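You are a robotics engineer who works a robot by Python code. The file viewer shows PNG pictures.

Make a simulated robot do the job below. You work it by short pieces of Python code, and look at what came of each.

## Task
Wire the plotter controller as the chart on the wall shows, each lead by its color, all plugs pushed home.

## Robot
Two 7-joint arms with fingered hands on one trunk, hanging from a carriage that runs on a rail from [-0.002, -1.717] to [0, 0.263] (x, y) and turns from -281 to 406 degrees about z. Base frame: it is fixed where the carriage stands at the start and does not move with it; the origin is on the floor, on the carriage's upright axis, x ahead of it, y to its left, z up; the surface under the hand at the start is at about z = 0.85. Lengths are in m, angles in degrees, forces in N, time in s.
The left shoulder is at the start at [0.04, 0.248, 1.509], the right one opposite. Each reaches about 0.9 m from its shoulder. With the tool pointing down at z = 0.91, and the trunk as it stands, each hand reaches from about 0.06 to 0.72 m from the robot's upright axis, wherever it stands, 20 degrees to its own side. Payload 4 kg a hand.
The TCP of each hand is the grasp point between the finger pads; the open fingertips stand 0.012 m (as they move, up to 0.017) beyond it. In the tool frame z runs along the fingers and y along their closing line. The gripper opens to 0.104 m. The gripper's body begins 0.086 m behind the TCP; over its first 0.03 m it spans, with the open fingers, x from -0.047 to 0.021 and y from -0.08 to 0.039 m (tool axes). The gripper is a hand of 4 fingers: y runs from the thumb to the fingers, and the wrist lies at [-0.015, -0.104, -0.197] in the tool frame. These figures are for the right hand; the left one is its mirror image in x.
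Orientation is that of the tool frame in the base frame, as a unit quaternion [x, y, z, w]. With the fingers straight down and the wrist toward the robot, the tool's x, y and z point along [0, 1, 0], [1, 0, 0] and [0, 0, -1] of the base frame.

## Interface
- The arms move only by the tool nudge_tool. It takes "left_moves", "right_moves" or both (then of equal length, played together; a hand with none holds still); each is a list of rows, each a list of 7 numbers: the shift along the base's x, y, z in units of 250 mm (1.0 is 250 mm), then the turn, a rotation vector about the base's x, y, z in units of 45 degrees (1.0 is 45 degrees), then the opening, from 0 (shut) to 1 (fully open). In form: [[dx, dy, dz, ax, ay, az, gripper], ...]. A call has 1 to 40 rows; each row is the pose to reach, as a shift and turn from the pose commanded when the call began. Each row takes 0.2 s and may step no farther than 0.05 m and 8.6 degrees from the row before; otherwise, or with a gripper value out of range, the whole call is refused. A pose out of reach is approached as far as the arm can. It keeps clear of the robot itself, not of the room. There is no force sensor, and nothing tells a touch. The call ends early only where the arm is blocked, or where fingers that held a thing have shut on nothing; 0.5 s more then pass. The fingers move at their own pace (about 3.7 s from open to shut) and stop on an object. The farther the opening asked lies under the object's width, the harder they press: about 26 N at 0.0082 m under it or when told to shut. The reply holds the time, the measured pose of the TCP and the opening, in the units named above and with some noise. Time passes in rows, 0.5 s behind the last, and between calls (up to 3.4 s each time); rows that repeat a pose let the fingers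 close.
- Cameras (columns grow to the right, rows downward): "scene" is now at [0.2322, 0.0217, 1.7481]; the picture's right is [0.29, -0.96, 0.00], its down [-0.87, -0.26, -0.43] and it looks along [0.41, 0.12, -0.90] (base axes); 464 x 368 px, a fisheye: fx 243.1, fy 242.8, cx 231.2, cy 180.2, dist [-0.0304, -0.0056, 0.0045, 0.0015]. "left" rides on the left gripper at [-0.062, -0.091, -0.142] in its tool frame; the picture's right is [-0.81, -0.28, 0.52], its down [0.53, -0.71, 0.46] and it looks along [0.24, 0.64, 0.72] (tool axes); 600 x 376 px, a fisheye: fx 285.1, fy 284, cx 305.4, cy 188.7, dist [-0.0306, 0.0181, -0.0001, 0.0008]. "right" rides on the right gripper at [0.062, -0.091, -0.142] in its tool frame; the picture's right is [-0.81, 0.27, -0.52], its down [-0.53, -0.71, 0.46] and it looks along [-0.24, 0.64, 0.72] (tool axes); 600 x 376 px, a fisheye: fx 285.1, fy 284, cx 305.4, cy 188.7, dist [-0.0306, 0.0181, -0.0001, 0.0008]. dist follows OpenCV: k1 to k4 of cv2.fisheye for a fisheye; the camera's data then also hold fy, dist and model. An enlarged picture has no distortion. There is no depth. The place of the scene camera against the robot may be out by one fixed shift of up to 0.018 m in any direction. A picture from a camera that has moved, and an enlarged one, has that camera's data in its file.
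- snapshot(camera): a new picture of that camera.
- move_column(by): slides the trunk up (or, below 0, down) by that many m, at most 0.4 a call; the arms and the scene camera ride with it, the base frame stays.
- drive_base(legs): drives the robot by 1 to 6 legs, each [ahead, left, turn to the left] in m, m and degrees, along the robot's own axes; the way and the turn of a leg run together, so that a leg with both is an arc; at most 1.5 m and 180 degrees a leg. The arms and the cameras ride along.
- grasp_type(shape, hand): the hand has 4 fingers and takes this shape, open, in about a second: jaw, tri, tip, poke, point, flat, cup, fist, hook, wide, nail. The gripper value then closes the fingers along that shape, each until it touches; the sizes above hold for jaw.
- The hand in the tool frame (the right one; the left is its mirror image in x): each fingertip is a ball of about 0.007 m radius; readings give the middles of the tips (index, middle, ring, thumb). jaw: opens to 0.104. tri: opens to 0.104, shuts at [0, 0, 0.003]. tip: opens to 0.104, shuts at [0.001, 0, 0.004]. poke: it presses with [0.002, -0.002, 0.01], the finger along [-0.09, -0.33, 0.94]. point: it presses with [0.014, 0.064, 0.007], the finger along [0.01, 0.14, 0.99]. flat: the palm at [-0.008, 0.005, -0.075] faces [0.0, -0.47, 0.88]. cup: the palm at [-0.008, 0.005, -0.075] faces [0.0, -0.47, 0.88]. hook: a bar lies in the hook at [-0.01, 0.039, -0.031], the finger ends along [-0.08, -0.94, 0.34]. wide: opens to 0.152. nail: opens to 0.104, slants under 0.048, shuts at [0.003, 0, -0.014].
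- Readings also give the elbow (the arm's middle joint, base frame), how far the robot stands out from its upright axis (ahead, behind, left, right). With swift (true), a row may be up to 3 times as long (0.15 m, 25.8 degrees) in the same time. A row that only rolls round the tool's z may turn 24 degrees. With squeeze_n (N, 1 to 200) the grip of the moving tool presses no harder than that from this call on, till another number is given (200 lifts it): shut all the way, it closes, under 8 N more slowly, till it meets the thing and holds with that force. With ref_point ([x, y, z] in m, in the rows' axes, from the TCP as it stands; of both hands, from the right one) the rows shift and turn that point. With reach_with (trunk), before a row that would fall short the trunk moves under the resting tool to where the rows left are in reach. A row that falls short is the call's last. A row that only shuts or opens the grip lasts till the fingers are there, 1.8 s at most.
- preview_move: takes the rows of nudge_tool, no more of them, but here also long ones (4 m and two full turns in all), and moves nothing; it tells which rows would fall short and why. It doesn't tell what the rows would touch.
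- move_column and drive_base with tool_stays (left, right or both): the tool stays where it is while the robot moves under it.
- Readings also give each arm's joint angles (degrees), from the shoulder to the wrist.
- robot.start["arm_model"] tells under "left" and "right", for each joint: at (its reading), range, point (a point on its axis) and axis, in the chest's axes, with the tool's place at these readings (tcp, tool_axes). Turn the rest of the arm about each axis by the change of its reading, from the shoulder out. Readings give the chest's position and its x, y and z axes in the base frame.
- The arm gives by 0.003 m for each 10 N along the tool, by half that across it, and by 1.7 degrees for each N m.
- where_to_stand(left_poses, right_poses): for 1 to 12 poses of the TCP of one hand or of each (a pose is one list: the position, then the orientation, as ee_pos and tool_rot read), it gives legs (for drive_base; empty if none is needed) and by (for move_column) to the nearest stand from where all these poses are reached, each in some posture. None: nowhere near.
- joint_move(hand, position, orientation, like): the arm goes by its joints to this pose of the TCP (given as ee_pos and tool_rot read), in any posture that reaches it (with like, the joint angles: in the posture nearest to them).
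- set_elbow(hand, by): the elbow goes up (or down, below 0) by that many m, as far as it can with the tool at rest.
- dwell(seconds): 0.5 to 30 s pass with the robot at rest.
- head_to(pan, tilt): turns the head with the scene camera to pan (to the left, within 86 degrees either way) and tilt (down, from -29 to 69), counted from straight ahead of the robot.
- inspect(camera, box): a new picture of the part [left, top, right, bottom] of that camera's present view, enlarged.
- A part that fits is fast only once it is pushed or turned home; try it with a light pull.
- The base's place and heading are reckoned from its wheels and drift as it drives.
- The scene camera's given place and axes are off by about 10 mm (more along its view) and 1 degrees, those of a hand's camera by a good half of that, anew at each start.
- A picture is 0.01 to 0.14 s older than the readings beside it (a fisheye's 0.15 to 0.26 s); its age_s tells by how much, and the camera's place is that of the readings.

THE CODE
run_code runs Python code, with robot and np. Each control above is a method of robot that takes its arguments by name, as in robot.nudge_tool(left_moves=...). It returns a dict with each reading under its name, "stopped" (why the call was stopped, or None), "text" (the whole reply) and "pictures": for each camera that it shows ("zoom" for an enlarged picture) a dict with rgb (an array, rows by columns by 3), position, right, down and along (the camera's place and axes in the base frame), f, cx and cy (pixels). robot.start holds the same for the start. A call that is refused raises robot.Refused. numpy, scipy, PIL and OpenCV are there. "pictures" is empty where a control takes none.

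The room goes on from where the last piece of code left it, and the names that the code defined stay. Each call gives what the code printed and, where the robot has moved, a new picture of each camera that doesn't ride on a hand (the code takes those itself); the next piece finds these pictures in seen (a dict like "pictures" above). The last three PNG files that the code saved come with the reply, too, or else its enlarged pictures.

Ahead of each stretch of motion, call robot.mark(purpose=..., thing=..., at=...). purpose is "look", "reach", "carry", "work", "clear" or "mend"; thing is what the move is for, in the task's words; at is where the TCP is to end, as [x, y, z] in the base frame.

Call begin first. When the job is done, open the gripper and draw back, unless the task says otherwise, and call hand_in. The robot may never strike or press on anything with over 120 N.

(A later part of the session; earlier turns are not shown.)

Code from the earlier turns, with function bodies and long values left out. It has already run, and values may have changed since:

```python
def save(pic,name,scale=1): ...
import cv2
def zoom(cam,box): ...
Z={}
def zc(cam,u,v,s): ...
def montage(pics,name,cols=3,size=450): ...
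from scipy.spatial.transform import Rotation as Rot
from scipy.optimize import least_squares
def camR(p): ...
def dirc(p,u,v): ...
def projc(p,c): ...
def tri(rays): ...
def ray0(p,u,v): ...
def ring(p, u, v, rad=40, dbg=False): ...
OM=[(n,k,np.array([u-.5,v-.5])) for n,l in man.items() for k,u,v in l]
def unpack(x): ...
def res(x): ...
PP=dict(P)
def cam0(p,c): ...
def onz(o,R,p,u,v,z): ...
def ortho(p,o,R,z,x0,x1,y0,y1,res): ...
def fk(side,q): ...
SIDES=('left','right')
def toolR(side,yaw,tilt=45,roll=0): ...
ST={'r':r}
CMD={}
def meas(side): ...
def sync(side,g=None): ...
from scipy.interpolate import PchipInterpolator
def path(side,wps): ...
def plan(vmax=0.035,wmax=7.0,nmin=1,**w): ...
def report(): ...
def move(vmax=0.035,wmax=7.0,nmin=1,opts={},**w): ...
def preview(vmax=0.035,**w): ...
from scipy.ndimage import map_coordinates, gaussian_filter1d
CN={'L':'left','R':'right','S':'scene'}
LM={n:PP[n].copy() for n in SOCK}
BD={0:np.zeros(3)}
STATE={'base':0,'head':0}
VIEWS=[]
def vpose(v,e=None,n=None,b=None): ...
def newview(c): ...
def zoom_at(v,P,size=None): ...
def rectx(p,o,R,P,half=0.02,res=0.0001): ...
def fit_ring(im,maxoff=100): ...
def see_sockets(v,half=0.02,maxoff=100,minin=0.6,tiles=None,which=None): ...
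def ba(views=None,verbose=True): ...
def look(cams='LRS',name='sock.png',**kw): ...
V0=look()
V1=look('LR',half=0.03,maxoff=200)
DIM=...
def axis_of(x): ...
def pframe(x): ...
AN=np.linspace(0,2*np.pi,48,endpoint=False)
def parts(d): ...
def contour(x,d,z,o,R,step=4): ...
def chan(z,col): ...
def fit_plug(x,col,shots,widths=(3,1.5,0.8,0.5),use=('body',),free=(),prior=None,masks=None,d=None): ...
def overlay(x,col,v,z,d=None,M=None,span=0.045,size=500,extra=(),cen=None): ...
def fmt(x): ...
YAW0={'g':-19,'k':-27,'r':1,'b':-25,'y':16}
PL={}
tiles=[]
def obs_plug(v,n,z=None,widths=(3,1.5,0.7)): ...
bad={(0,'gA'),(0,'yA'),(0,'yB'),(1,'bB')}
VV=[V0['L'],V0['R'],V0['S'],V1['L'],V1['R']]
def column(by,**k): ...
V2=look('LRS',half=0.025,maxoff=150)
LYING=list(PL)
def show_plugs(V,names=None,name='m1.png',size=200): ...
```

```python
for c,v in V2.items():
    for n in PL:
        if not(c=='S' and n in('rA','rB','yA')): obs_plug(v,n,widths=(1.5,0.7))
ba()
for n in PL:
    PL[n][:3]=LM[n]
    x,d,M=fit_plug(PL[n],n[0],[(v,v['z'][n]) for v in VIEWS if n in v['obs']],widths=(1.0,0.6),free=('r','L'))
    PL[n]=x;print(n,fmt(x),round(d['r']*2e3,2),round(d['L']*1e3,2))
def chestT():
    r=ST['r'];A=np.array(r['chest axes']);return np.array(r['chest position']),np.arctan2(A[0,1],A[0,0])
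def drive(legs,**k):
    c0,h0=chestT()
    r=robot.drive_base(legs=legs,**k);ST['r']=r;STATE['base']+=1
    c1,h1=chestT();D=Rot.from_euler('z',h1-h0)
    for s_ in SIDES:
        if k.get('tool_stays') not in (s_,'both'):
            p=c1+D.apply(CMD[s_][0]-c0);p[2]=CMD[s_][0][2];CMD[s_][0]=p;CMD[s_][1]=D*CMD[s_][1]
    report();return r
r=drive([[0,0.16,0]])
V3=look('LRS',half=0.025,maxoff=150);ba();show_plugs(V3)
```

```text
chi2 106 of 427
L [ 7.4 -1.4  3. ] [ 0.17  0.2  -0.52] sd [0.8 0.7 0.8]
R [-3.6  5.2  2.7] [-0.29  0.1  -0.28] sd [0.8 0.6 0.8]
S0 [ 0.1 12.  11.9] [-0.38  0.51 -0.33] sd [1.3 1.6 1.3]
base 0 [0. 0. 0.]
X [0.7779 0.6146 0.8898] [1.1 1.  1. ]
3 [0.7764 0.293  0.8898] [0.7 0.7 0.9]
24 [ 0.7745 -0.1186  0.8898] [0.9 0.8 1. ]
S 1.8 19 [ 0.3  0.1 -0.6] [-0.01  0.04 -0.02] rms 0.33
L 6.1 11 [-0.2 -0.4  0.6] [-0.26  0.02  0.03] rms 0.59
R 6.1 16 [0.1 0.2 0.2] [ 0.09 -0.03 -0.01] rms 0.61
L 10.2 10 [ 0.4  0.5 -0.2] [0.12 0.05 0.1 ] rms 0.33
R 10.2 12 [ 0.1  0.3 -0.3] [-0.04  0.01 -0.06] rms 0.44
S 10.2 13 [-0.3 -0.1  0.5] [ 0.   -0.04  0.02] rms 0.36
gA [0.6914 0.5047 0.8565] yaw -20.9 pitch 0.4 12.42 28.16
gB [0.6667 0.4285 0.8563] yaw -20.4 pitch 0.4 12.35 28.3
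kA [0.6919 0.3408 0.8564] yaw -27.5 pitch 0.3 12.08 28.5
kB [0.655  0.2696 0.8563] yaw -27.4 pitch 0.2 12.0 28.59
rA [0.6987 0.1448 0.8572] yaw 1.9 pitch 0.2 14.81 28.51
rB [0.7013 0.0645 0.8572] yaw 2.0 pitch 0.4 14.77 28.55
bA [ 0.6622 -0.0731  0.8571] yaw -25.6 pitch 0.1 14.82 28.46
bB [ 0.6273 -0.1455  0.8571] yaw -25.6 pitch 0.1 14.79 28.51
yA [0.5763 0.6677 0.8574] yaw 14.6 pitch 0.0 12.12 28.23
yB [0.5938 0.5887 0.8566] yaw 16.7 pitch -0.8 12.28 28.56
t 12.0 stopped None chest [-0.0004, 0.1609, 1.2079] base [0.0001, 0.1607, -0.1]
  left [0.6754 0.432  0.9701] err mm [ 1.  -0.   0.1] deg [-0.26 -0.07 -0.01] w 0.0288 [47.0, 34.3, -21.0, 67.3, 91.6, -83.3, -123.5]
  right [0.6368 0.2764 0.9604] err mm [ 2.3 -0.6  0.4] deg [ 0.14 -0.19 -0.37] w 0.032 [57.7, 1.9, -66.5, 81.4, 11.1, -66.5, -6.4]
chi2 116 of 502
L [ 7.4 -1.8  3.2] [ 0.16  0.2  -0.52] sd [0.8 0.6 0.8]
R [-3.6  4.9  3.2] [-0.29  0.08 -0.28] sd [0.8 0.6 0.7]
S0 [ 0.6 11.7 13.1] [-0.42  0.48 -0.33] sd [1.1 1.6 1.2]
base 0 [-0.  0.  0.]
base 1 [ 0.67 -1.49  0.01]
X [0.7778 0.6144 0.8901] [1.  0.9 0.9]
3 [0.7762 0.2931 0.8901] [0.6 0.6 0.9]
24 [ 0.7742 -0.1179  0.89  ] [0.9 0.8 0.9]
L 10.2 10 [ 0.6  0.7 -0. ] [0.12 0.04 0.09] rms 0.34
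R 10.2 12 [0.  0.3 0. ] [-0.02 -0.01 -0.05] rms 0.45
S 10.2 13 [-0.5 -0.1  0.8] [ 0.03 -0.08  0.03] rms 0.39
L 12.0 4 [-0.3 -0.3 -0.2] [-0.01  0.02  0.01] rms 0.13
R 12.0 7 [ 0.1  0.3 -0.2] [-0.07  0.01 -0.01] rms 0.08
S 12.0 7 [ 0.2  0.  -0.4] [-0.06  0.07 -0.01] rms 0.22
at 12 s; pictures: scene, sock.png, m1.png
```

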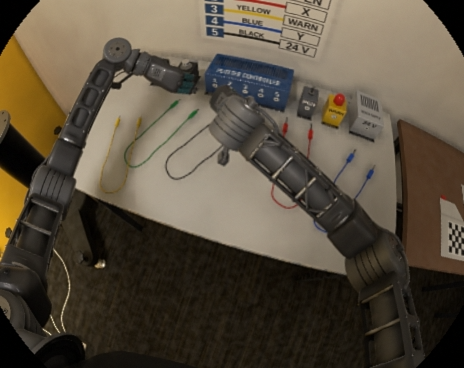

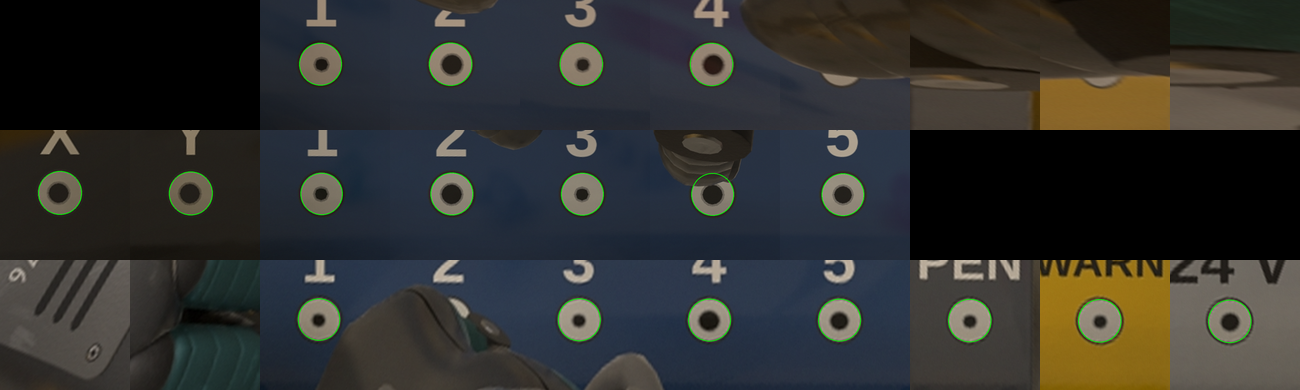

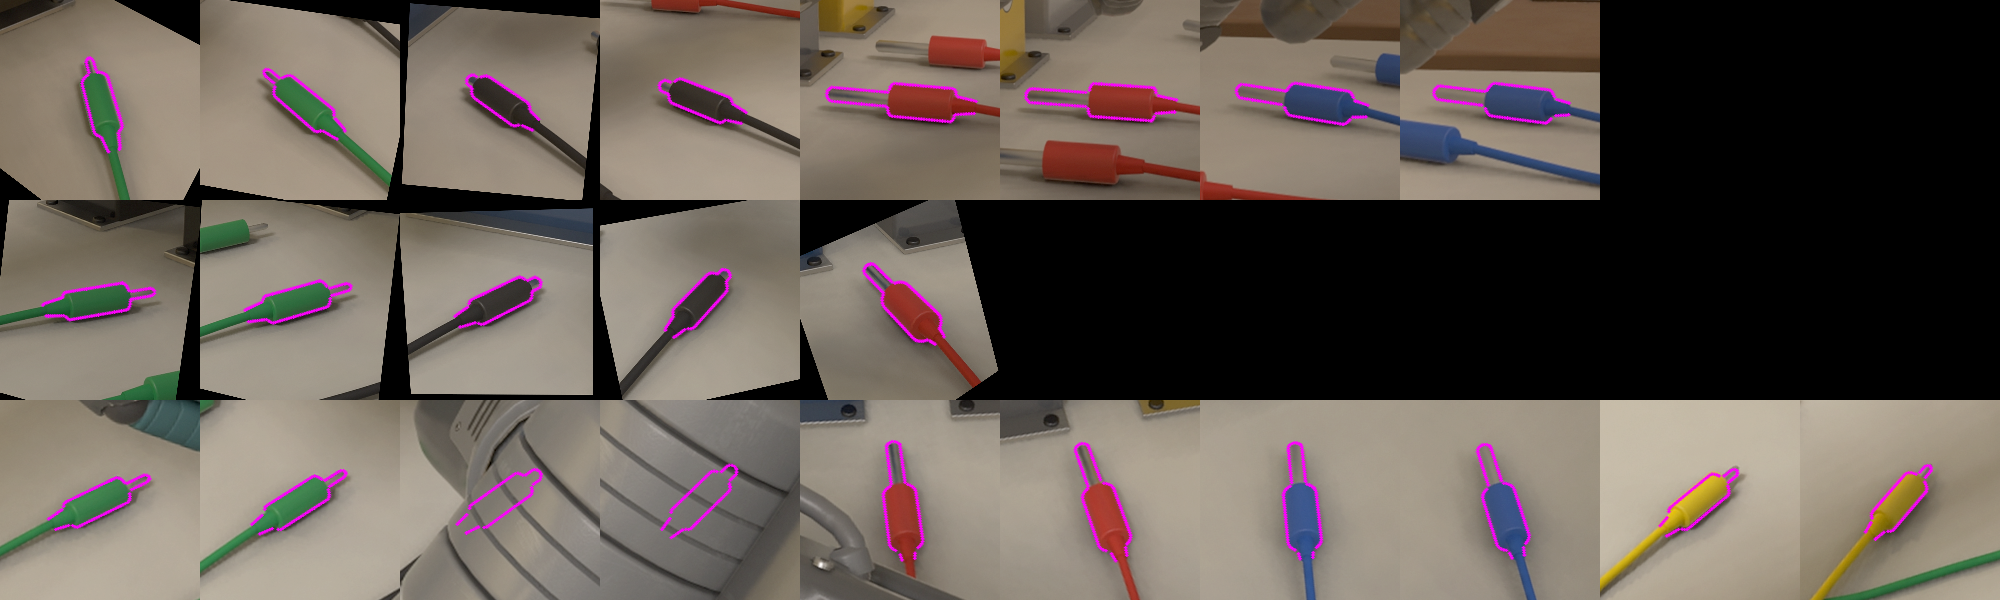

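```python
for c,v in V3.items():
    for n in PL:
        if not(c=='S' and n in('kA','kB')): obs_plug(v,n,widths=(1.5,0.7))
ba()
for n in PL: PL[n][:3]=LM[n];print(n,fmt(PL[n]))
# nominal camera mounts in the tool frame, from the data of the pictures
MNT={}
for c in 'LR':
    ts=[];Rs=[]
    for v in VIEWS:
        if v['c']==c:
            p=np.array(v['r'][CN[c]+'_ee_pos']);R=Rot.from_quat(v['r'][CN[c]+'_tool_rot'])
            ts.append(R.inv().apply(v['o']-p));Rs.append((R.inv()*Rot.from_matrix(v['R'])).as_quat())
    print(c,np.array(ts));MNT[c]=(np.mean(ts,0),Rot.from_quat(Rs).mean());print(MNT[c][1].as_matrix().T,np.degrees((Rot.from_quat(Rs)*MNT[c][1].inv()).as_rotvec()))
def toolpose(v):
    # tool pose in the world as seen through its own camera
    o,R=vpose(v,e=np.zeros(6));t,Rm=MNT[v['c']];Rt=Rot.from_matrix(R)*Rm.inv();return o-Rt.apply(t),Rt
def show_tips(v,vt,span=0.04,size=600):
    p,R=toolpose(vt);tips=p+R.apply(np.array(ST['r'][CN[vt['c']]+'_fingertips'])[[0,3]]);o,Rc=vpose(v)
    z=zoom_at(v,p,max(44,2.4*span*285/np.linalg.norm(p-o)))
    if not z: return np.zeros((9,9,3),np.uint8)
    ex=[]
    for t in tips:
        u=(t-o)/np.linalg.norm(t-o);a=np.cross(u,[0,0,1]);a/=np.linalg.norm(a);b=np.cross(u,a)
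        ex+=[t+0.007*(np.cos(k)*a+np.sin(k)*b) for k in AN[::2]]
    return overlay(None,'k',v,z,span=span,size=size,extra=ex,cen=p)
montage([show_tips(V3[a],V3[b]) for a,b in ('LL','RR','LR','RL','SL','SR')],'m1.png',3,600)
```

```text
chi2 138 of 565
L [ 7.4 -1.6  3.2] [ 0.17  0.2  -0.54] sd [0.8 0.6 0.8]
R [-3.7  4.6  3.1] [-0.3   0.09 -0.29] sd [0.7 0.5 0.7]
S0 [ 0.5 13.2 13.8] [-0.31  0.48 -0.36] sd [1.1 1.3 1.2]
base 0 [-0.  0.  0.]
base 1 [ 0.35 -0.98 -0.03]
X [0.7778 0.6147 0.8901] [1.  0.9 0.9]
3 [0.7761 0.2932 0.8902] [0.6 0.6 0.9]
24 [ 0.774  -0.1176  0.8902] [0.9 0.8 0.9]
L 10.2 10 [0.5 0.7 0. ] [0.13 0.05 0.08] rms 0.31
R 10.2 12 [0.1 0.3 0.1] [-0.01 -0.   -0.05] rms 0.38
S 10.2 13 [-0.4 -0.   0.9] [ 0.04 -0.08  0.02] rms 0.36
L 12.0 12 [-0.1 -0.4 -0.2] [-0.04  0.05  0.01] rms 0.16
R 12.0 12 [-0.   0.4 -0.1] [-0.08 -0.01 -0.02] rms 0.43
S 12.0 15 [ 0.1  0.  -0.6] [-0.07  0.04  0.01] rms 0.28
gA [0.6914 0.5054 0.8564] yaw -20.9 pitch 0.4
gB [0.6665 0.4289 0.8565] yaw -20.4 pitch 0.4
kA [0.6915 0.341  0.8568] yaw -27.5 pitch 0.3
kB [0.6545 0.2699 0.8567] yaw -27.4 pitch 0.2
rA [0.6981 0.1453 0.8578] yaw 1.9 pitch 0.2
rB [0.7008 0.0651 0.8578] yaw 2.0 pitch 0.4
bA [ 0.6617 -0.0721  0.8576] yaw -25.6 pitch 0.1
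bB [ 0.6269 -0.1444  0.8576] yaw -25.6 pitch 0.1
yA [0.5758 0.6676 0.857 ] yaw 14.6 pitch 0.0
yB [0.5931 0.5879 0.8579] yaw 16.7 pitch -0.8
L [[-0.0602 -0.0918 -0.1429]
 [-0.0655 -0.0901 -0.1435]
 [-0.0636 -0.09   -0.1423]
 [-0.063  -0.0908 -0.1447]]
[[-0.8106 -0.2747  0.5172]
 [ 0.5325 -0.7131  0.4559]
 [ 0.2436  0.645   0.7243]] [[-0.1165  0.0767 -0.1352]
 [-0.0104  0.0397 -0.0678]
 [ 0.0219  0.0025  0.0972]
 [ 0.1051 -0.1189  0.1058]]
R [[ 0.063  -0.0893 -0.1425]
 [ 0.0621 -0.0897 -0.142 ]
 [ 0.0619 -0.0883 -0.1418]
 [ 0.0611 -0.0905 -0.1422]]
[[-0.8105  0.2758 -0.5167]
 [-0.5332 -0.7128  0.4558]
 [-0.2426  0.6449  0.7247]] [[ 0.0379 -0.0294  0.1221]
 [ 0.0177 -0.0175 -0.0705]
 [-0.0755  0.0316 -0.0232]
 [ 0.0199  0.0152 -0.0284]]
at 12 s; pictures: m1.png
```

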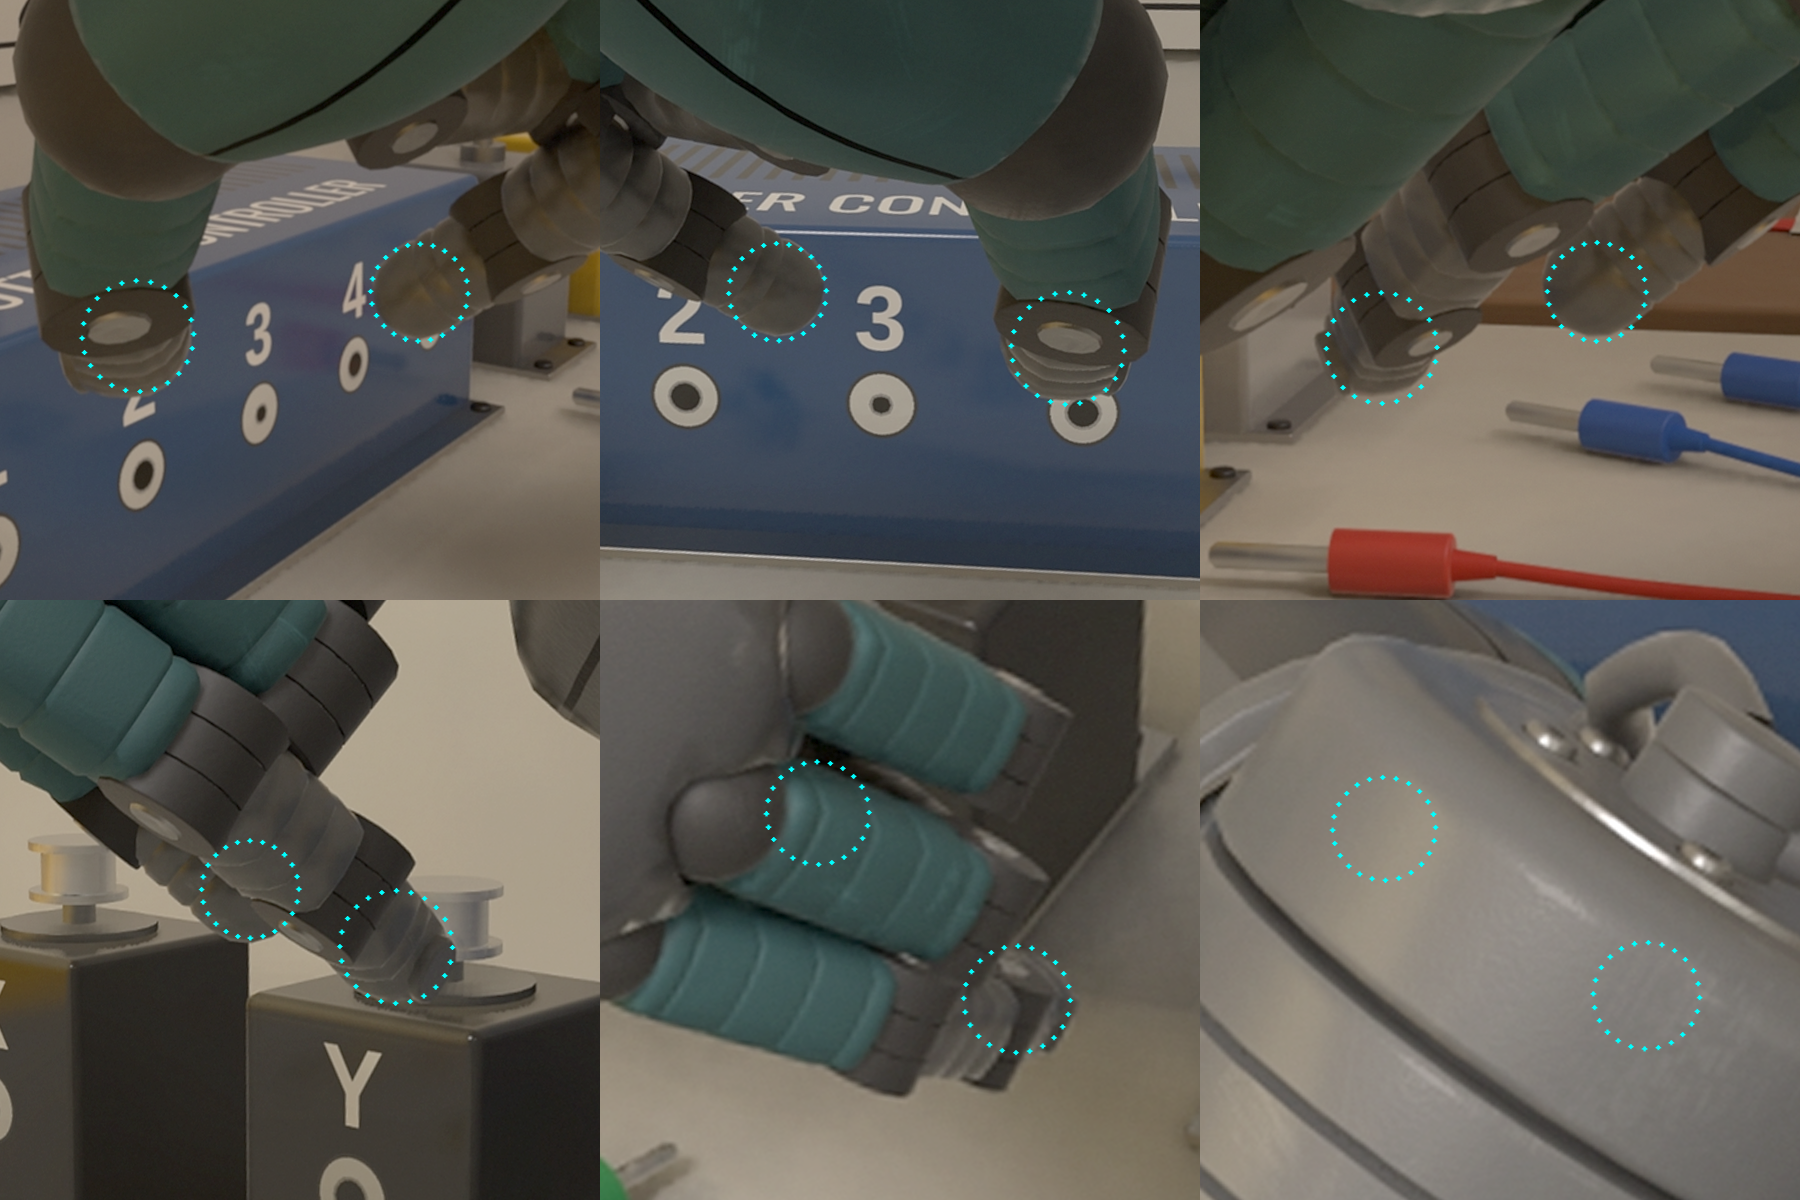

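```python
MNT['L']=(np.array([-0.062,-0.0907,-0.1423]),MNT['L'][1]);MNT['R']=(np.array([0.062,-0.0905,-0.1423]),MNT['R'][1])
def Bof(k):
    b=BD[k];return Rot.from_euler('z',b[2]),np.array([b[0],b[1],0])
def cmd_err(v):
    p,R=toolpose(v);B,t=Bof(v['base']);p=B.inv().apply(p-t);R=B.inv()*R
    return p-v['cmd'][0],(R*v['cmd'][1].inv()).as_rotvec()
for c in 'LR':
    for v in VIEWS:
        if v['c']==c: e=cmd_err(v);print(c,v['t'],np.round(e[0]*1e3,1),np.round(np.degrees(e[1]),2),'n',np.round(v['n'][:3]*1e3,1))
CC={'left':'L','right':'R'}
def lastview(c): return [v for v in VIEWS if v['c']==c][-1]
def tocmd(side,p,R,g):
    v=lastview(CC[side]);e=cmd_err(v);B,t=Bof(v['base'])
    return (B.inv().apply(p-t)-e[0],Rot.from_rotvec(-e[1])*B.inv()*R,g)
PINCH={'left':np.array([-0.0005,0,0.0033]),'right':np.array([0.0005,0,0.0033])}
TABLE=0.8504
def grasp_pose(side,x,back=0.002,up=0.0,lat=0.0,tilt=45):
    F=pframe(np.r_[x[:4],0]);R=toolR(side,np.degrees(x[3]),tilt)
    c=x[:3]-back*F[0]+lat*F[1];c[2]=TABLE+0.0074+up
    return c-R.apply(PINCH[side]),R
gp=grasp_pose('right',PL['kB'],up=0.001)
robot.mark(purpose='reach',thing='black lead',at=gp[0].tolist())
r=move(vmax=0.02,right=[tocmd('right',*grasp_pose('right',PL['kB'],up=0.03,back=0.006),0.3),tocmd('right',*gp,0.3)],
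       left=[tocmd('left',*grasp_pose('left',PL['kA'],up=0.07,back=0.02,lat=0.055),0.3),tocmd('left',*grasp_pose('left',PL['kA'],up=0.05,back=0.01,lat=0.05),0.3)])
V=look('LR');ba()
def poserr(side,p,R):
    a,Ra=toolpose(lastview(CC[side]));print(side,'actual - wanted mm',np.round((a-p)*1e3,1),'deg',np.round(np.degrees((Ra*R.inv()).as_rotvec()),2))
poserr('right',*gp)
show_plugs(V,['kA','kB'],size=500)
```

```text
L 1.8 [-0.8  1.7  0.7] [ 0.11 -0.1  -0.04] n [ 0.2 -0.5 -0.2]
L 6.1 [-3.5  2.6 -0.1] [-0.31  0.03  0.18] n [-0.1 -0.3  0.6]
L 10.2 [-1.8  2.3  1.7] [-0.06 -0.06  0.04] n [0.5 0.7 0. ]
L 12.0 [-1.3  0.9  0.3] [-0.11  0.02  0.  ] n [-0.1 -0.4 -0.2]
R 1.8 [0.3 0.6 0.1] [-0.01  0.03 -0.02] n [-0.7 -0.1 -0.1]
R 6.1 [1.5 0.1 0.3] [ 0.11 -0.2  -0.36] n [ 0.1 -0.  -0. ]
R 10.2 [2.3 0.6 1.4] [ 0.07 -0.16 -0.37] n [0.1 0.3 0.1]
R 12.0 [ 2.9 -0.6  0.7] [ 0.03 -0.17 -0.38] n [-0.   0.4 -0.1]
rows 6
t 13.6 stopped None chest [-0.0003, 0.1609, 1.2079] base [0.0001, 0.1612, -0.1]
  left [0.705  0.3914 0.9113] err mm [0.4 0.  1.1] deg [-0.35 -0.04  0.18] w 0.0288 [50.1, 26.0, -24.4, 53.9, 88.4, -79.5, -132.2]
  right [0.6491 0.2731 0.8597] err mm [ 1.5 -0.6 -1.1] deg [ 0.07 -0.34 -0.39] w 0.032 [51.6, 0.5, -69.6, 70.6, 4.1, -54.3, -2.9]
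chi2 173 of 598
L [ 7.2 -1.6  2.8] [ 0.21  0.19 -0.53] sd [0.7 0.6 0.8]
R [-3.6  4.7  3.2] [-0.29  0.06 -0.3 ] sd [0.7 0.5 0.7]
S0 [ 1.  13.3 13.6] [-0.31  0.47 -0.37] sd [1.  1.3 1.1]
base 0 [-0.  0.  0.]
base 1 [ 0.27  0.3  -0.06]
X [0.7778 0.6148 0.8902] [1.  0.8 0.8]
3 [0.7762 0.2933 0.8902] [0.6 0.6 0.8]
24 [ 0.7741 -0.1176  0.8902] [0.8 0.7 0.9]
S 10.2 13 [-0.4  0.1  0.8] [ 0.05 -0.08  0.03] rms 0.38
L 12.0 12 [-0.1 -1.4 -0.5] [-0.03  0.06  0.07] rms 0.24
R 12.0 12 [-0.2 -0.6  0. ] [-0.07 -0.02 -0.01] rms 0.43
S 12.0 15 [ 0.1 -0.2 -0.6] [-0.1   0.04  0.01] rms 0.28
L 13.6 4 [-0.3  1.1  0.8] [-0.04 -0.03 -0.17] rms 0.34
R 13.6 3 [ 0.5  1.  -0.7] [-0.07  0.05  0.01] rms 0.16
right actual - wanted mm [-0.6  2.3 -1.1] deg [ 0.03 -0.16  0.05]
at 14 s; pictures: scene, sock.png, m1.png
```

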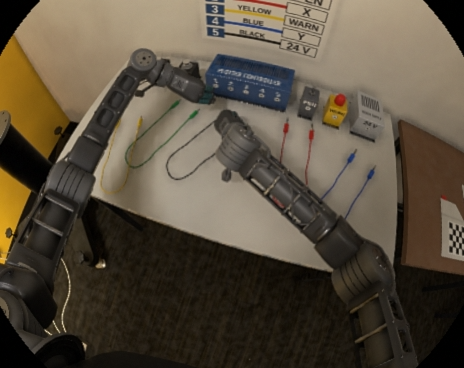

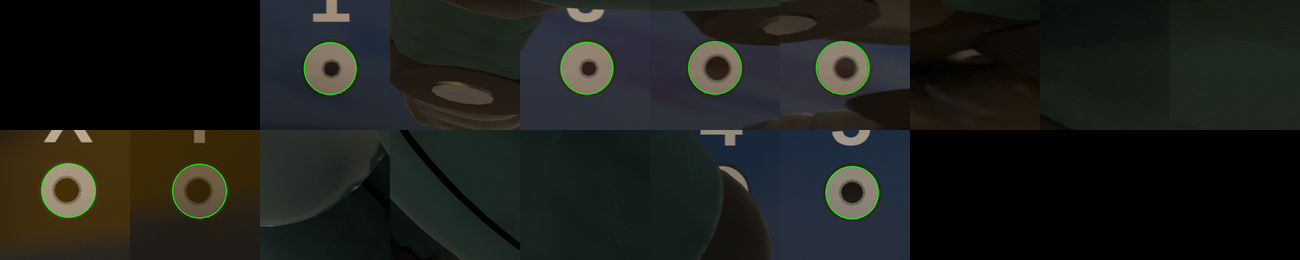

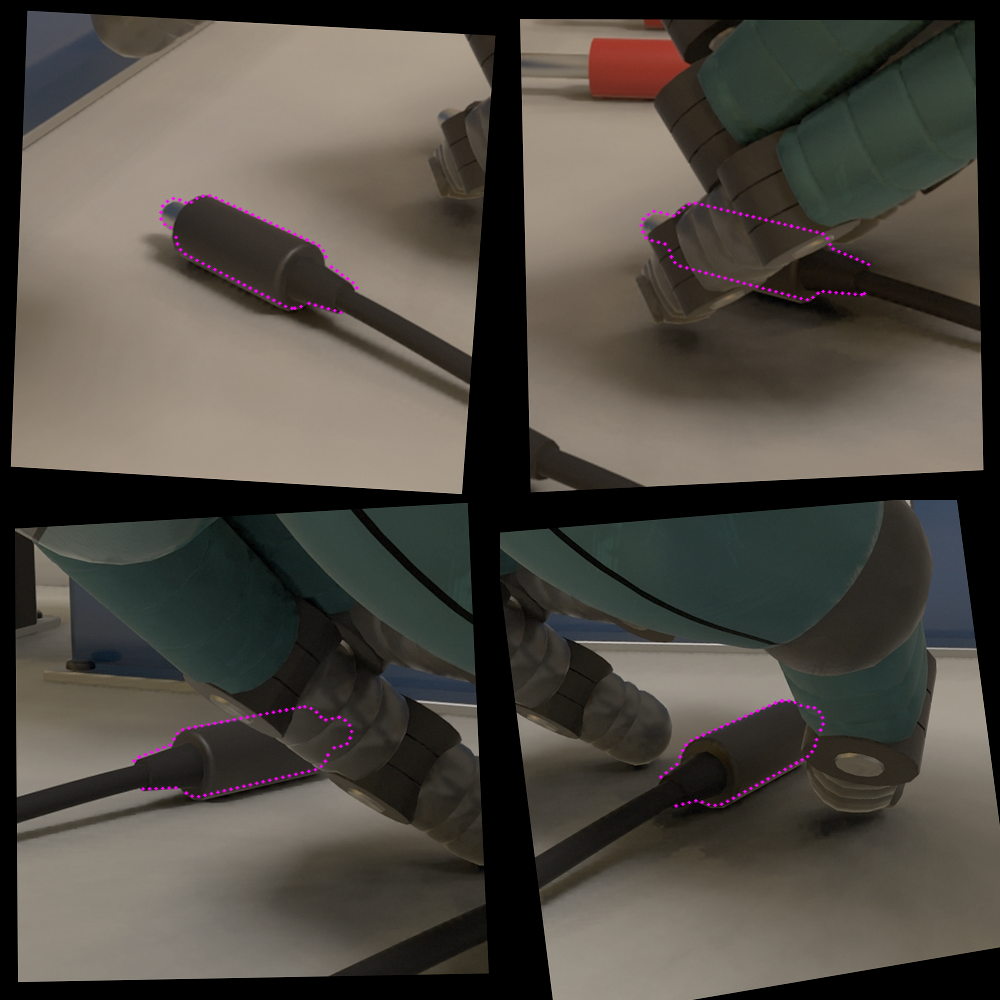

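```python
Vold=V
V=look('LR',name=None)
for c in 'LR':
    print(c,V[c]['o']-Vold[c]['o'],{n:np.round((V[c]['obs'][n][0]-Vold[c]['obs'][n][0])*1e3,2) for n in V[c]['obs'] if n in Vold[c]['obs']})
    VIEWS[:]=[v for v in VIEWS if v is not Vold[c]]
show_plugs(V,['kA','kB','rA','rB','gA','gB','yA','yB'],size=250)
print(obs_plug(V['L'],'kA',widths=(1.5,0.7)),obs_plug(V['R'],'kB',widths=(1.,0.5)))
montage([show_tips(V[a],V[b],span=0.03) for a,b in ('RR','LR')],'m2.png',2,700)
```

```text
L [0. 0. 0.] {'1': array([ 0.23,  0.14, -0.08]), '3': array([-0.02, -0.02,  0.  ]), '4': array([ 0.  , -0.02,  0.  ]), '5': array([ 0.02, -0.01,  0.  ])}
R [0. 0. 0.] {'X': array([-0.02,  0.01,  0.01]), 'Y': array([ 0.02,  0.  , -0.  ]), '5': array([-0.02,  0.02, -0.01])}
[ 0.692   0.3414  0.8565 -0.4723  0.0046] [ 0.6547  0.2688  0.8572 -0.4834  0.0076]
at 14 s; pictures: m1.png, m2.png
```

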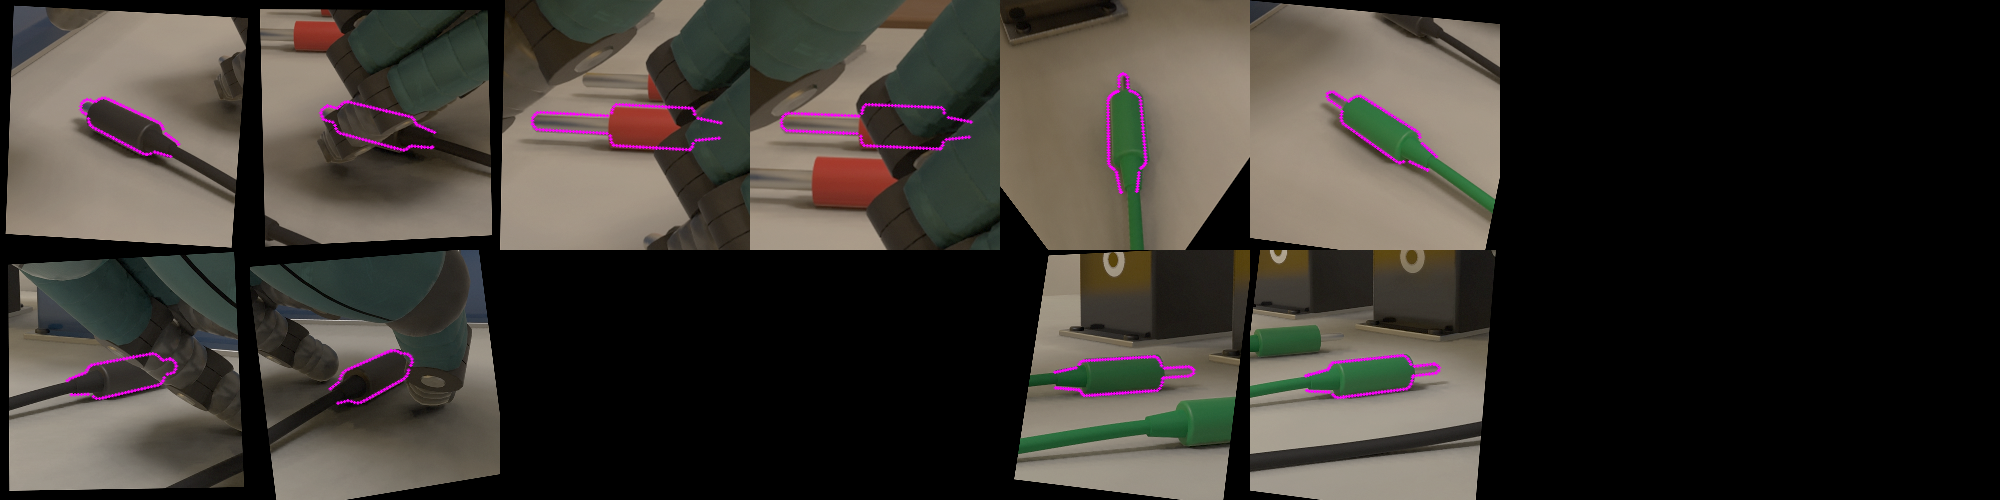

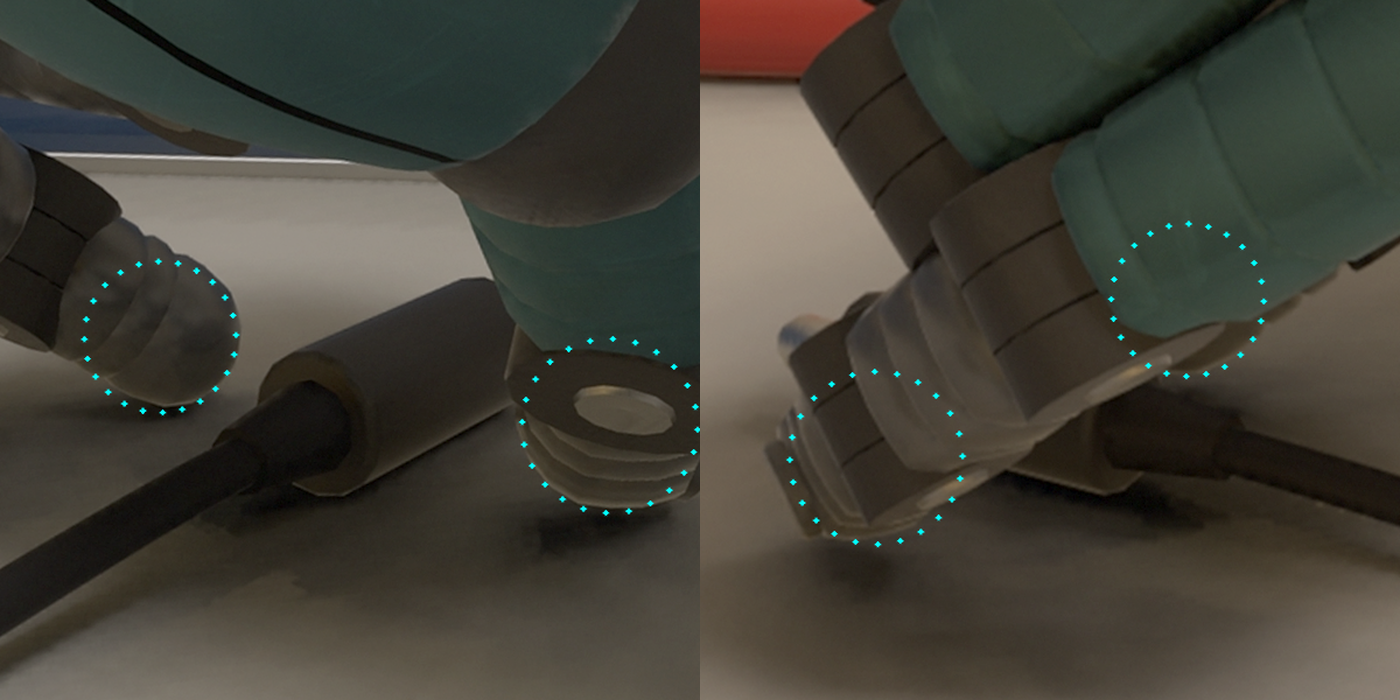

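```python
STATE['base']=2;BD[2]=BD[1].copy()
for c in 'LR':
    V[c]['base']=2
    for n in ('gA','gB'): obs_plug(V[c],n,widths=(1.5,0.7))
ba()
for n in PL: PL[n][:3]=LM[n]
gp=grasp_pose('right',PL['kB']);poserr('right',*gp)
p,R=toolpose(V['R']);print('plug in tool',R.inv().apply(PL['kB'][:3]-p),ST['r']['right_fingertips'],fmt(PL['kB']))
for c in 'LR': print(cmd_err(V[c]))
```

```text
chi2 156 of 619
L [ 7.2 -1.7  2.8] [ 0.16  0.2  -0.55] sd [0.7 0.6 0.8]
R [-3.6  4.8  3.3] [-0.27  0.06 -0.31] sd [0.7 0.5 0.7]
S0 [ 0.8 13.2 13.7] [-0.31  0.45 -0.38] sd [1.  1.3 1.1]
base 0 [ 0. -0.  0.]
base 1 [ 0.25 -0.84 -0.03]
base 2 [-0.44  2.4  -0.11]
X [0.7777 0.615  0.8901] [1.  0.8 0.8]
3 [0.7761 0.2935 0.8901] [0.6 0.6 0.8]
24 [ 0.7742 -0.1174  0.8901] [0.8 0.7 0.9]
S 10.2 13 [-0.4  0.   0.8] [ 0.04 -0.08  0.02] rms 0.36
L 12.0 12 [ 0.1 -0.5 -0.6] [-0.04  0.04  0.02] rms 0.19
R 12.0 12 [-0.2  0.4  0. ] [-0.06 -0.03 -0.02] rms 0.38
S 12.0 15 [ 0.1  0.  -0.6] [-0.08  0.04  0.02] rms 0.28
L 13.6 7 [-0.5  0.1  1.1] [ 0.    0.01 -0.05] rms 0.26
R 13.6 6 [ 0.5 -0.1 -0.6] [-0.08  0.06  0.  ] rms 0.26
right actual - wanted mm [-1.   2.5 -0. ] deg [ 0.03 -0.14 -0.01]
plug in tool [-0.0016 -0.0017  0.007 ] [[0.0009, 0.0223, 0.0034], [-0.0089, -0.0037, -0.0474], [-0.0252, -0.0072, -0.0557], [0.0008, -0.0241, 0.0027]] [0.6545 0.2701 0.8566] yaw -27.4 pitch 0.2
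(array([-0.0016,  0.0005,  0.0002]), array([-0.0051,  0.0021,  0.0033]))
(array([ 0.0023, -0.0004, -0.0003]), array([ 0.0011, -0.0055, -0.0055]))
at 14 s; pictures: none, as the robot has not moved
```

```python
PINCH={'left':np.array([-0.0005,-0.0005,0.0033]),'right':np.array([0.0005,-0.0005,0.0033])}
def pinch(side,gp):
    t=tocmd(side,*gp,CMD[side][2]-0.05)
    rows=plan(**{side:[t]});k=side+'_moves';rows[k].append(rows[k][-1][:6]+[0.0])
    r=robot.nudge_tool(**rows);ST['r']=r;CMD[side]=[t[0],t[1],0.0];report();print(r[side+'_fingertips']);return r
r=pinch('right',grasp_pose('right',PL['kB'],up=-0.0003))
V=look('LR',name=None);ba(verbose=False)
show_plugs(V,['kB'],size=600)
```

```text
t 14.4 stopped None chest [-0.0004, 0.161, 1.2079] base [0.0001, 0.1612, -0.1]
  left [0.7049 0.3918 0.9115] err mm [0.3 0.4 1.3] deg [-0.35 -0.04  0.18] w 0.0288 [50.1, 26.1, -24.4, 54.0, 88.4, -79.5, -132.1]
  right [0.6505 0.2694 0.8611] err mm [ 1.6 -2.2  0.6] deg [ 0.03  0.06 -0.23] w 0.0218 [51.7, 0.8, -69.4, 70.7, 5.0, -54.4, -3.5]
[[0.0008, 0.0095, 0.0005], [-0.0084, -0.004, -0.0519], [-0.0252, -0.0075, -0.0597], [0.0012, -0.0124, 0.0004]]
at 14 s; pictures: scene, m1.png
```

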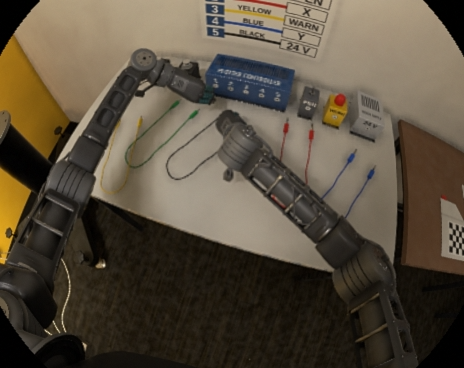

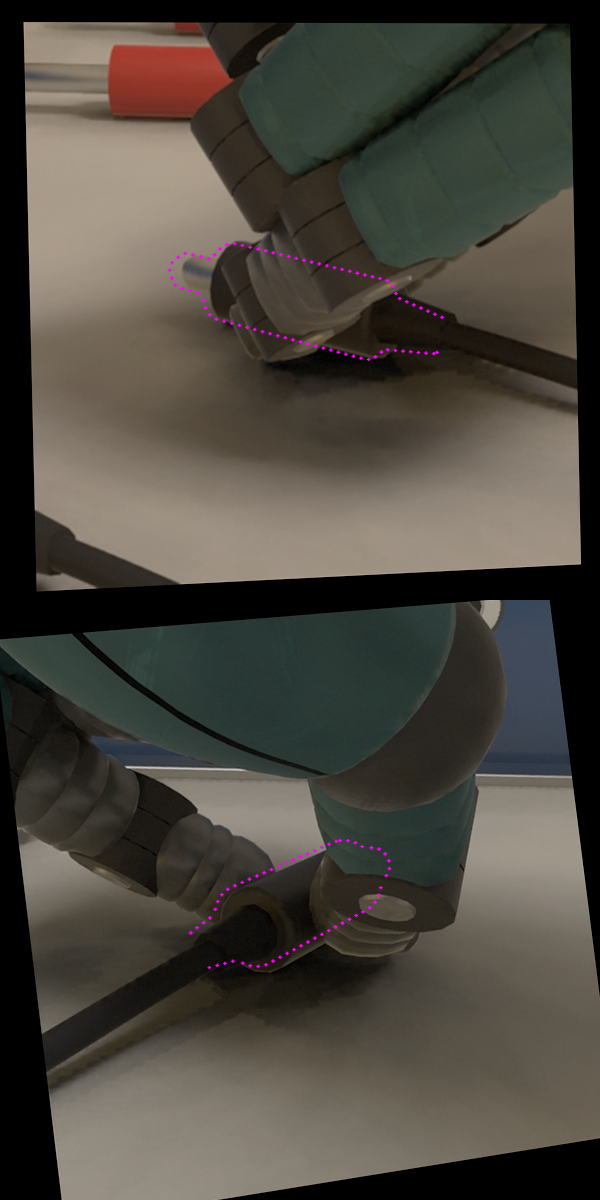

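```python
def drop_views(V): VIEWS[:]=[v for v in VIEWS if not any(v is w for w in V.values())]
drop_views(V);Vold=V
V=look('LR',name=None);ba(verbose=False)
for c in 'LR': print(V[c]['o']-Vold[c]['o'],cmd_err(V[c]))
show_plugs(V,['kB'],size=600)
montage([show_tips(V[a],V[b],span=0.03) for a,b in ('RR','LR')],'m2.png',2,700)
print(r['text'])
```

```text
[0. 0. 0.] (array([-0.0011,  0.0006, -0.0002]), array([-0.0048,  0.0017,  0.0045]))
[0. 0. 0.] (array([ 0.0023, -0.0014, -0.0002]), array([ 0.0008, -0.0009, -0.0055]))
time_s: 14.4
left_ee_pos: [0.7049, 0.3918, 0.9115]
left_tool_rot: [0.898, -0.217, 0.373, 0.092]
left_grip_width: 0.0288
left_shape: tip
left_fingertips: [[0.0003, 0.0221, 0.0044], [0.0091, -0.0042, -0.0467], [0.0259, -0.0064, -0.0549], [0.0002, -0.0228, 0.0027]]
left_joint angles: [50.1, 26.1, -24.4, 54.0, 88.4, -79.5, -132.1]
left_elbow: [0.2839, 0.5416, 1.0383]
right_ee_pos: [0.6505, 0.2694, 0.8611]
right_tool_rot: [0.217, 0.899, -0.091, 0.369]
right_grip_width: 0.0218
right_shape: tip
right_fingertips: [[0.0008, 0.0095, 0.0005], [-0.0084, -0.004, -0.0519], [-0.0252, -0.0075, -0.0597], [0.0012, -0.0124, 0.0004]]
right_joint angles: [51.7, 0.8, -69.4, 70.7, 5.0, -54.4, -3.5]
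right_elbow: [0.3046, -0.0624, 1.0151]
right joints allow a turn about the tool's z of: [70.0, -70.0]
trunk travel left (down, up): [-0.33, 0.433]
robot x, y, heading: [0.0001, 0.1612, -0.1]
stands out: [0.731, 0.094, 0.455, 0.314]
chest position: [-0.0004, 0.161, 1.2079]
chest axes: [[1.0, 0.0002, 0.0], [-0.0002, 1.0, 0.0], [0.0, 0.0, 1.0]]
head pan, tilt: [16.7, 64.6]
at 14 s; pictures: m1.png, m2.png
```

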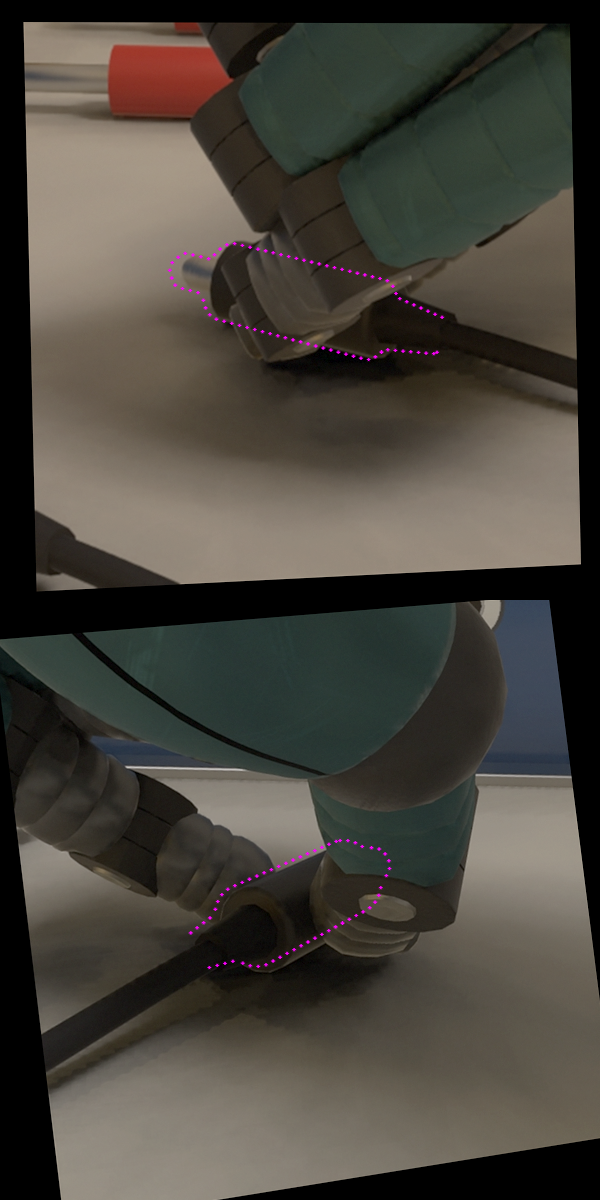

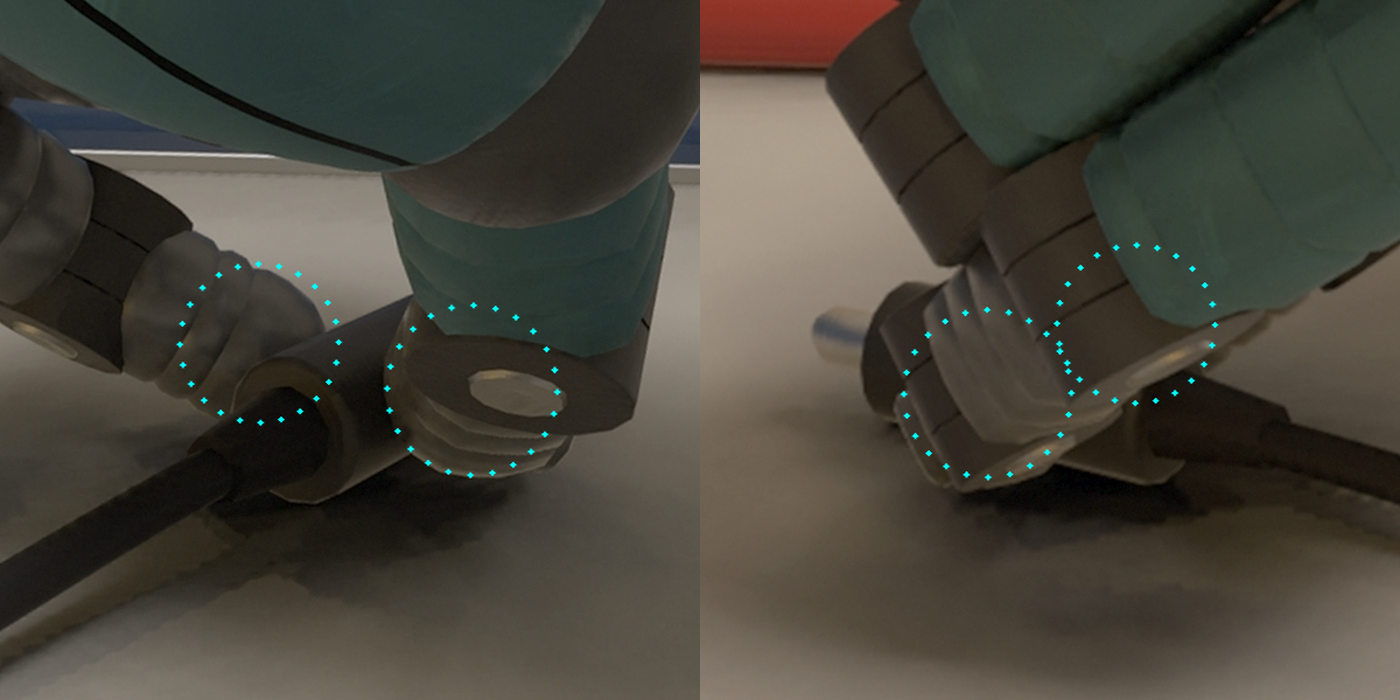

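```python
def plan(vmax=0.035,wmax=7.0,nmin=1,**w):
    A={s_:path(s_,w[s_]) for s_ in w}
    seg=np.max([np.maximum(np.linalg.norm(np.diff(a[:,:3],axis=0),axis=1)/vmax,np.linalg.norm(np.diff(a[:,3:6],axis=0),axis=1)/wmax) for a in A.values()],axis=0)
    t=np.r_[0,np.cumsum(np.maximum(seg,1.0 if len(seg)>1 else 1e-3))]
    n=max(nmin,int(np.ceil(t[-1])))
    while True:
        u=np.arange(n+1)/n; e=0.4*u+2.2*u**2-1.6*u**3   # gentle start, comes to rest at the end
        out={s_:PchipInterpolator(t,a,axis=0)(np.clip(e,0,1)*t[-1]) for s_,a in A.items()}
        if all(np.linalg.norm(np.diff(o[:,:3],axis=0),axis=1).max()<=min(vmax*1.4,0.048) and np.linalg.norm(np.diff(o[:,3:6],axis=0),axis=1).max()<=min(8.4,wmax*1.4) for o in out.values()): break
        n+=1
    return {s_+'_moves':np.c_[o[1:,:3]/0.25,o[1:,3:6]/45,np.clip(o[1:,6],0,1)].tolist() for s_,o in out.items()}
PL0={n:PL[n].copy() for n in PL}
gp=grasp_pose('left',PL['kA'],up=0.001)
robot.mark(purpose='reach',thing='black lead',at=gp[0].tolist())
pR,RR_=grasp_pose('right',PL['kB'],up=0.06,lat=-0.10,back=-0.01)
r=move(vmax=0.018,right=[tocmd('right',*grasp_pose('right',PL['kB'],up=0.02,lat=-0.003),0),tocmd('right',*grasp_pose('right',PL['kB'],up=0.05,lat=-0.07,back=-0.005),0),tocmd('right',pR,toolR('right',-15),0)],
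       left=[tuple(CMD['left']),tocmd('left',*grasp_pose('left',PL['kA'],up=0.028,back=0.005,lat=0.001),0.3),tocmd('left',*gp,0.3)])
print(r['right_fingertips'])
V=look('LR');ba();poserr('left',*gp)
def carry(n,v0,v1,x):
    p0,R0_=toolpose(v0);p1,R1_=toolpose(v1);D=R1_*R0_.inv();a=D.apply(axis_of(x))
    return np.r_[p1+D.apply(x[:3]-p0),np.arctan2(a[1],a[0]),np.arcsin(a[2])]
def retire(n):
    if n in LM:
        LM[n+'_0']=LM.pop(n)
        for v in VIEWS:
            if n in v['obs']: v['obs'][n+'_0']=v['obs'].pop(n)
retire('kB')
PL['kB']=carry('kB',[v for v in VIEWS if v['c']=='R'][-2],V['R'],PL['kB'])
show_plugs(V,['kA','kB'],size=600)
```

```text
rows 9
t 16.6 stopped stopped in row 9 (right hand): the held thing left the tool; the commanded pose is now the measured one chest [-0.0004, 0.1612, 1.2082] base [-0.0001, 0.161, -0.0]
  left [0.689  0.3426 0.864 ] err mm [0.5 1.7 2.3] deg [ 0.08  0.23 -0.05] w 0.0288 [44.3, 23.1, -26.0, 58.2, 85.9, -74.0, -131.1]
  right [0.6158 0.179  0.9207] err mm [ 2.3  0.8 -0. ] deg [ 0.18 -0.22 -1.41] w 0.0 [52.2, 23.6, -66.9, 98.5, 21.8, -54.3, -16.2]
time_s: 16.6
left_ee_pos: [0.689, 0.3426, 0.864]
left_tool_rot: [0.898, -0.222, 0.37, 0.089]
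left_grip_width: 0.0288
left_shape: tip
left_fingertips: [[0.0003, 0.0221, 0.0044], [0.0091, -0.0042, -0.0467], [0.0259, -0.0064, -0.0549], [0.0002, -0.0228, 0.0027]]
left_joint angles: [44.3, 23.1, -26.0, 58.2, 85.9, -74.0, -131.1]
left_elbow: [0.271, 0.5222, 1.012]
right_ee_pos: [0.6158, 0.179, 0.9207]
right_tool_rot: [0.129, 0.914, -0.052, 0.38]
right_grip_width: 0.0
right_shape: tip
right_fingertips: [[0.0023, 0.0029, 0.0045], [-0.0085, -0.0049, -0.0499], [-0.0244, -0.0069, -0.0575], [-0.001, -0.0041, 0.0018]]
right_joint angles: [52.2, 23.6, -66.9, 98.5, 21.8, -54.3, -16.2]
right_elbow: [0.2925, -0.1918, 1.0284]
left joints allow a turn about the tool's z of: [90.0, -120.0]
right joints allow a turn about the tool's z of: [100.0, -190.0]
trunk travel left (down, up): [-0.33, 0.433]
robot x, y, heading: [-0.0001, 0.161, -0.0]
stands out: [0.715, 0.094, 0.438, 0.426]
chest position: [-0.0004, 0.1612, 1.2082]
chest axes: [[1.0, 0.0002, 0.0], [-0.0002, 1.0, 0.0002], [0.0, -0.0002, 1.0]]
head pan, tilt: [16.7, 64.6]
stopped in row 9 (right hand): the held thing left the tool; the commanded pose is now the measured one
[[0.0023, 0.0029, 0.0045], [-0.0085, -0.0049, -0.0499], [-0.0244, -0.0069, -0.0575], [-0.001, -0.0041, 0.0018]]
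chi2 175 of 679
L [ 7.1 -1.9  3.2] [ 0.18  0.2  -0.51] sd [0.7 0.6 0.7]
R [-3.8  4.7  3.7] [-0.28  0.05 -0.29] sd [0.7 0.5 0.6]
S0 [ 0.6 13.1 14.3] [-0.31  0.47 -0.36] sd [1.  1.3 1.1]
base 0 [ 0. -0.  0.]
base 1 [ 0.3  -0.91 -0.04]
base 2 [-0.36  2.14 -0.12]
X [0.7777 0.6145 0.8902] [0.9 0.8 0.8]
3 [0.776  0.2932 0.8902] [0.6 0.6 0.8]
24 [ 0.7739 -0.1173  0.8902] [0.8 0.7 0.8]
L 13.6 7 [-0.4  0.5  1.1] [-0.01  0.   -0.04] rms 0.28
R 13.6 6 [ 0.3  0.  -0.3] [-0.09  0.05  0.  ] rms 0.23
L 14.4 4 [0.3 0.1 0.7] [ 0.   -0.03 -0.02] rms 0.07
R 14.4 3 [ 0.2  0.4 -0.1] [0.04 0.01 0.08] rms 0.21
L 16.6 1 [-0.8 -0.9 -0.6] [ 0.01  0.01 -0.04] rms 0.16
R 16.6 4 [ 0.4 -0.2 -0.7] [ 0.    0.05 -0.06] rms 0.14
left actual - wanted mm [-0.8  0.1  1.2] deg [ 0.34  0.19 -0.4 ]
at 17 s; pictures: scene, sock.png, m1.png
```

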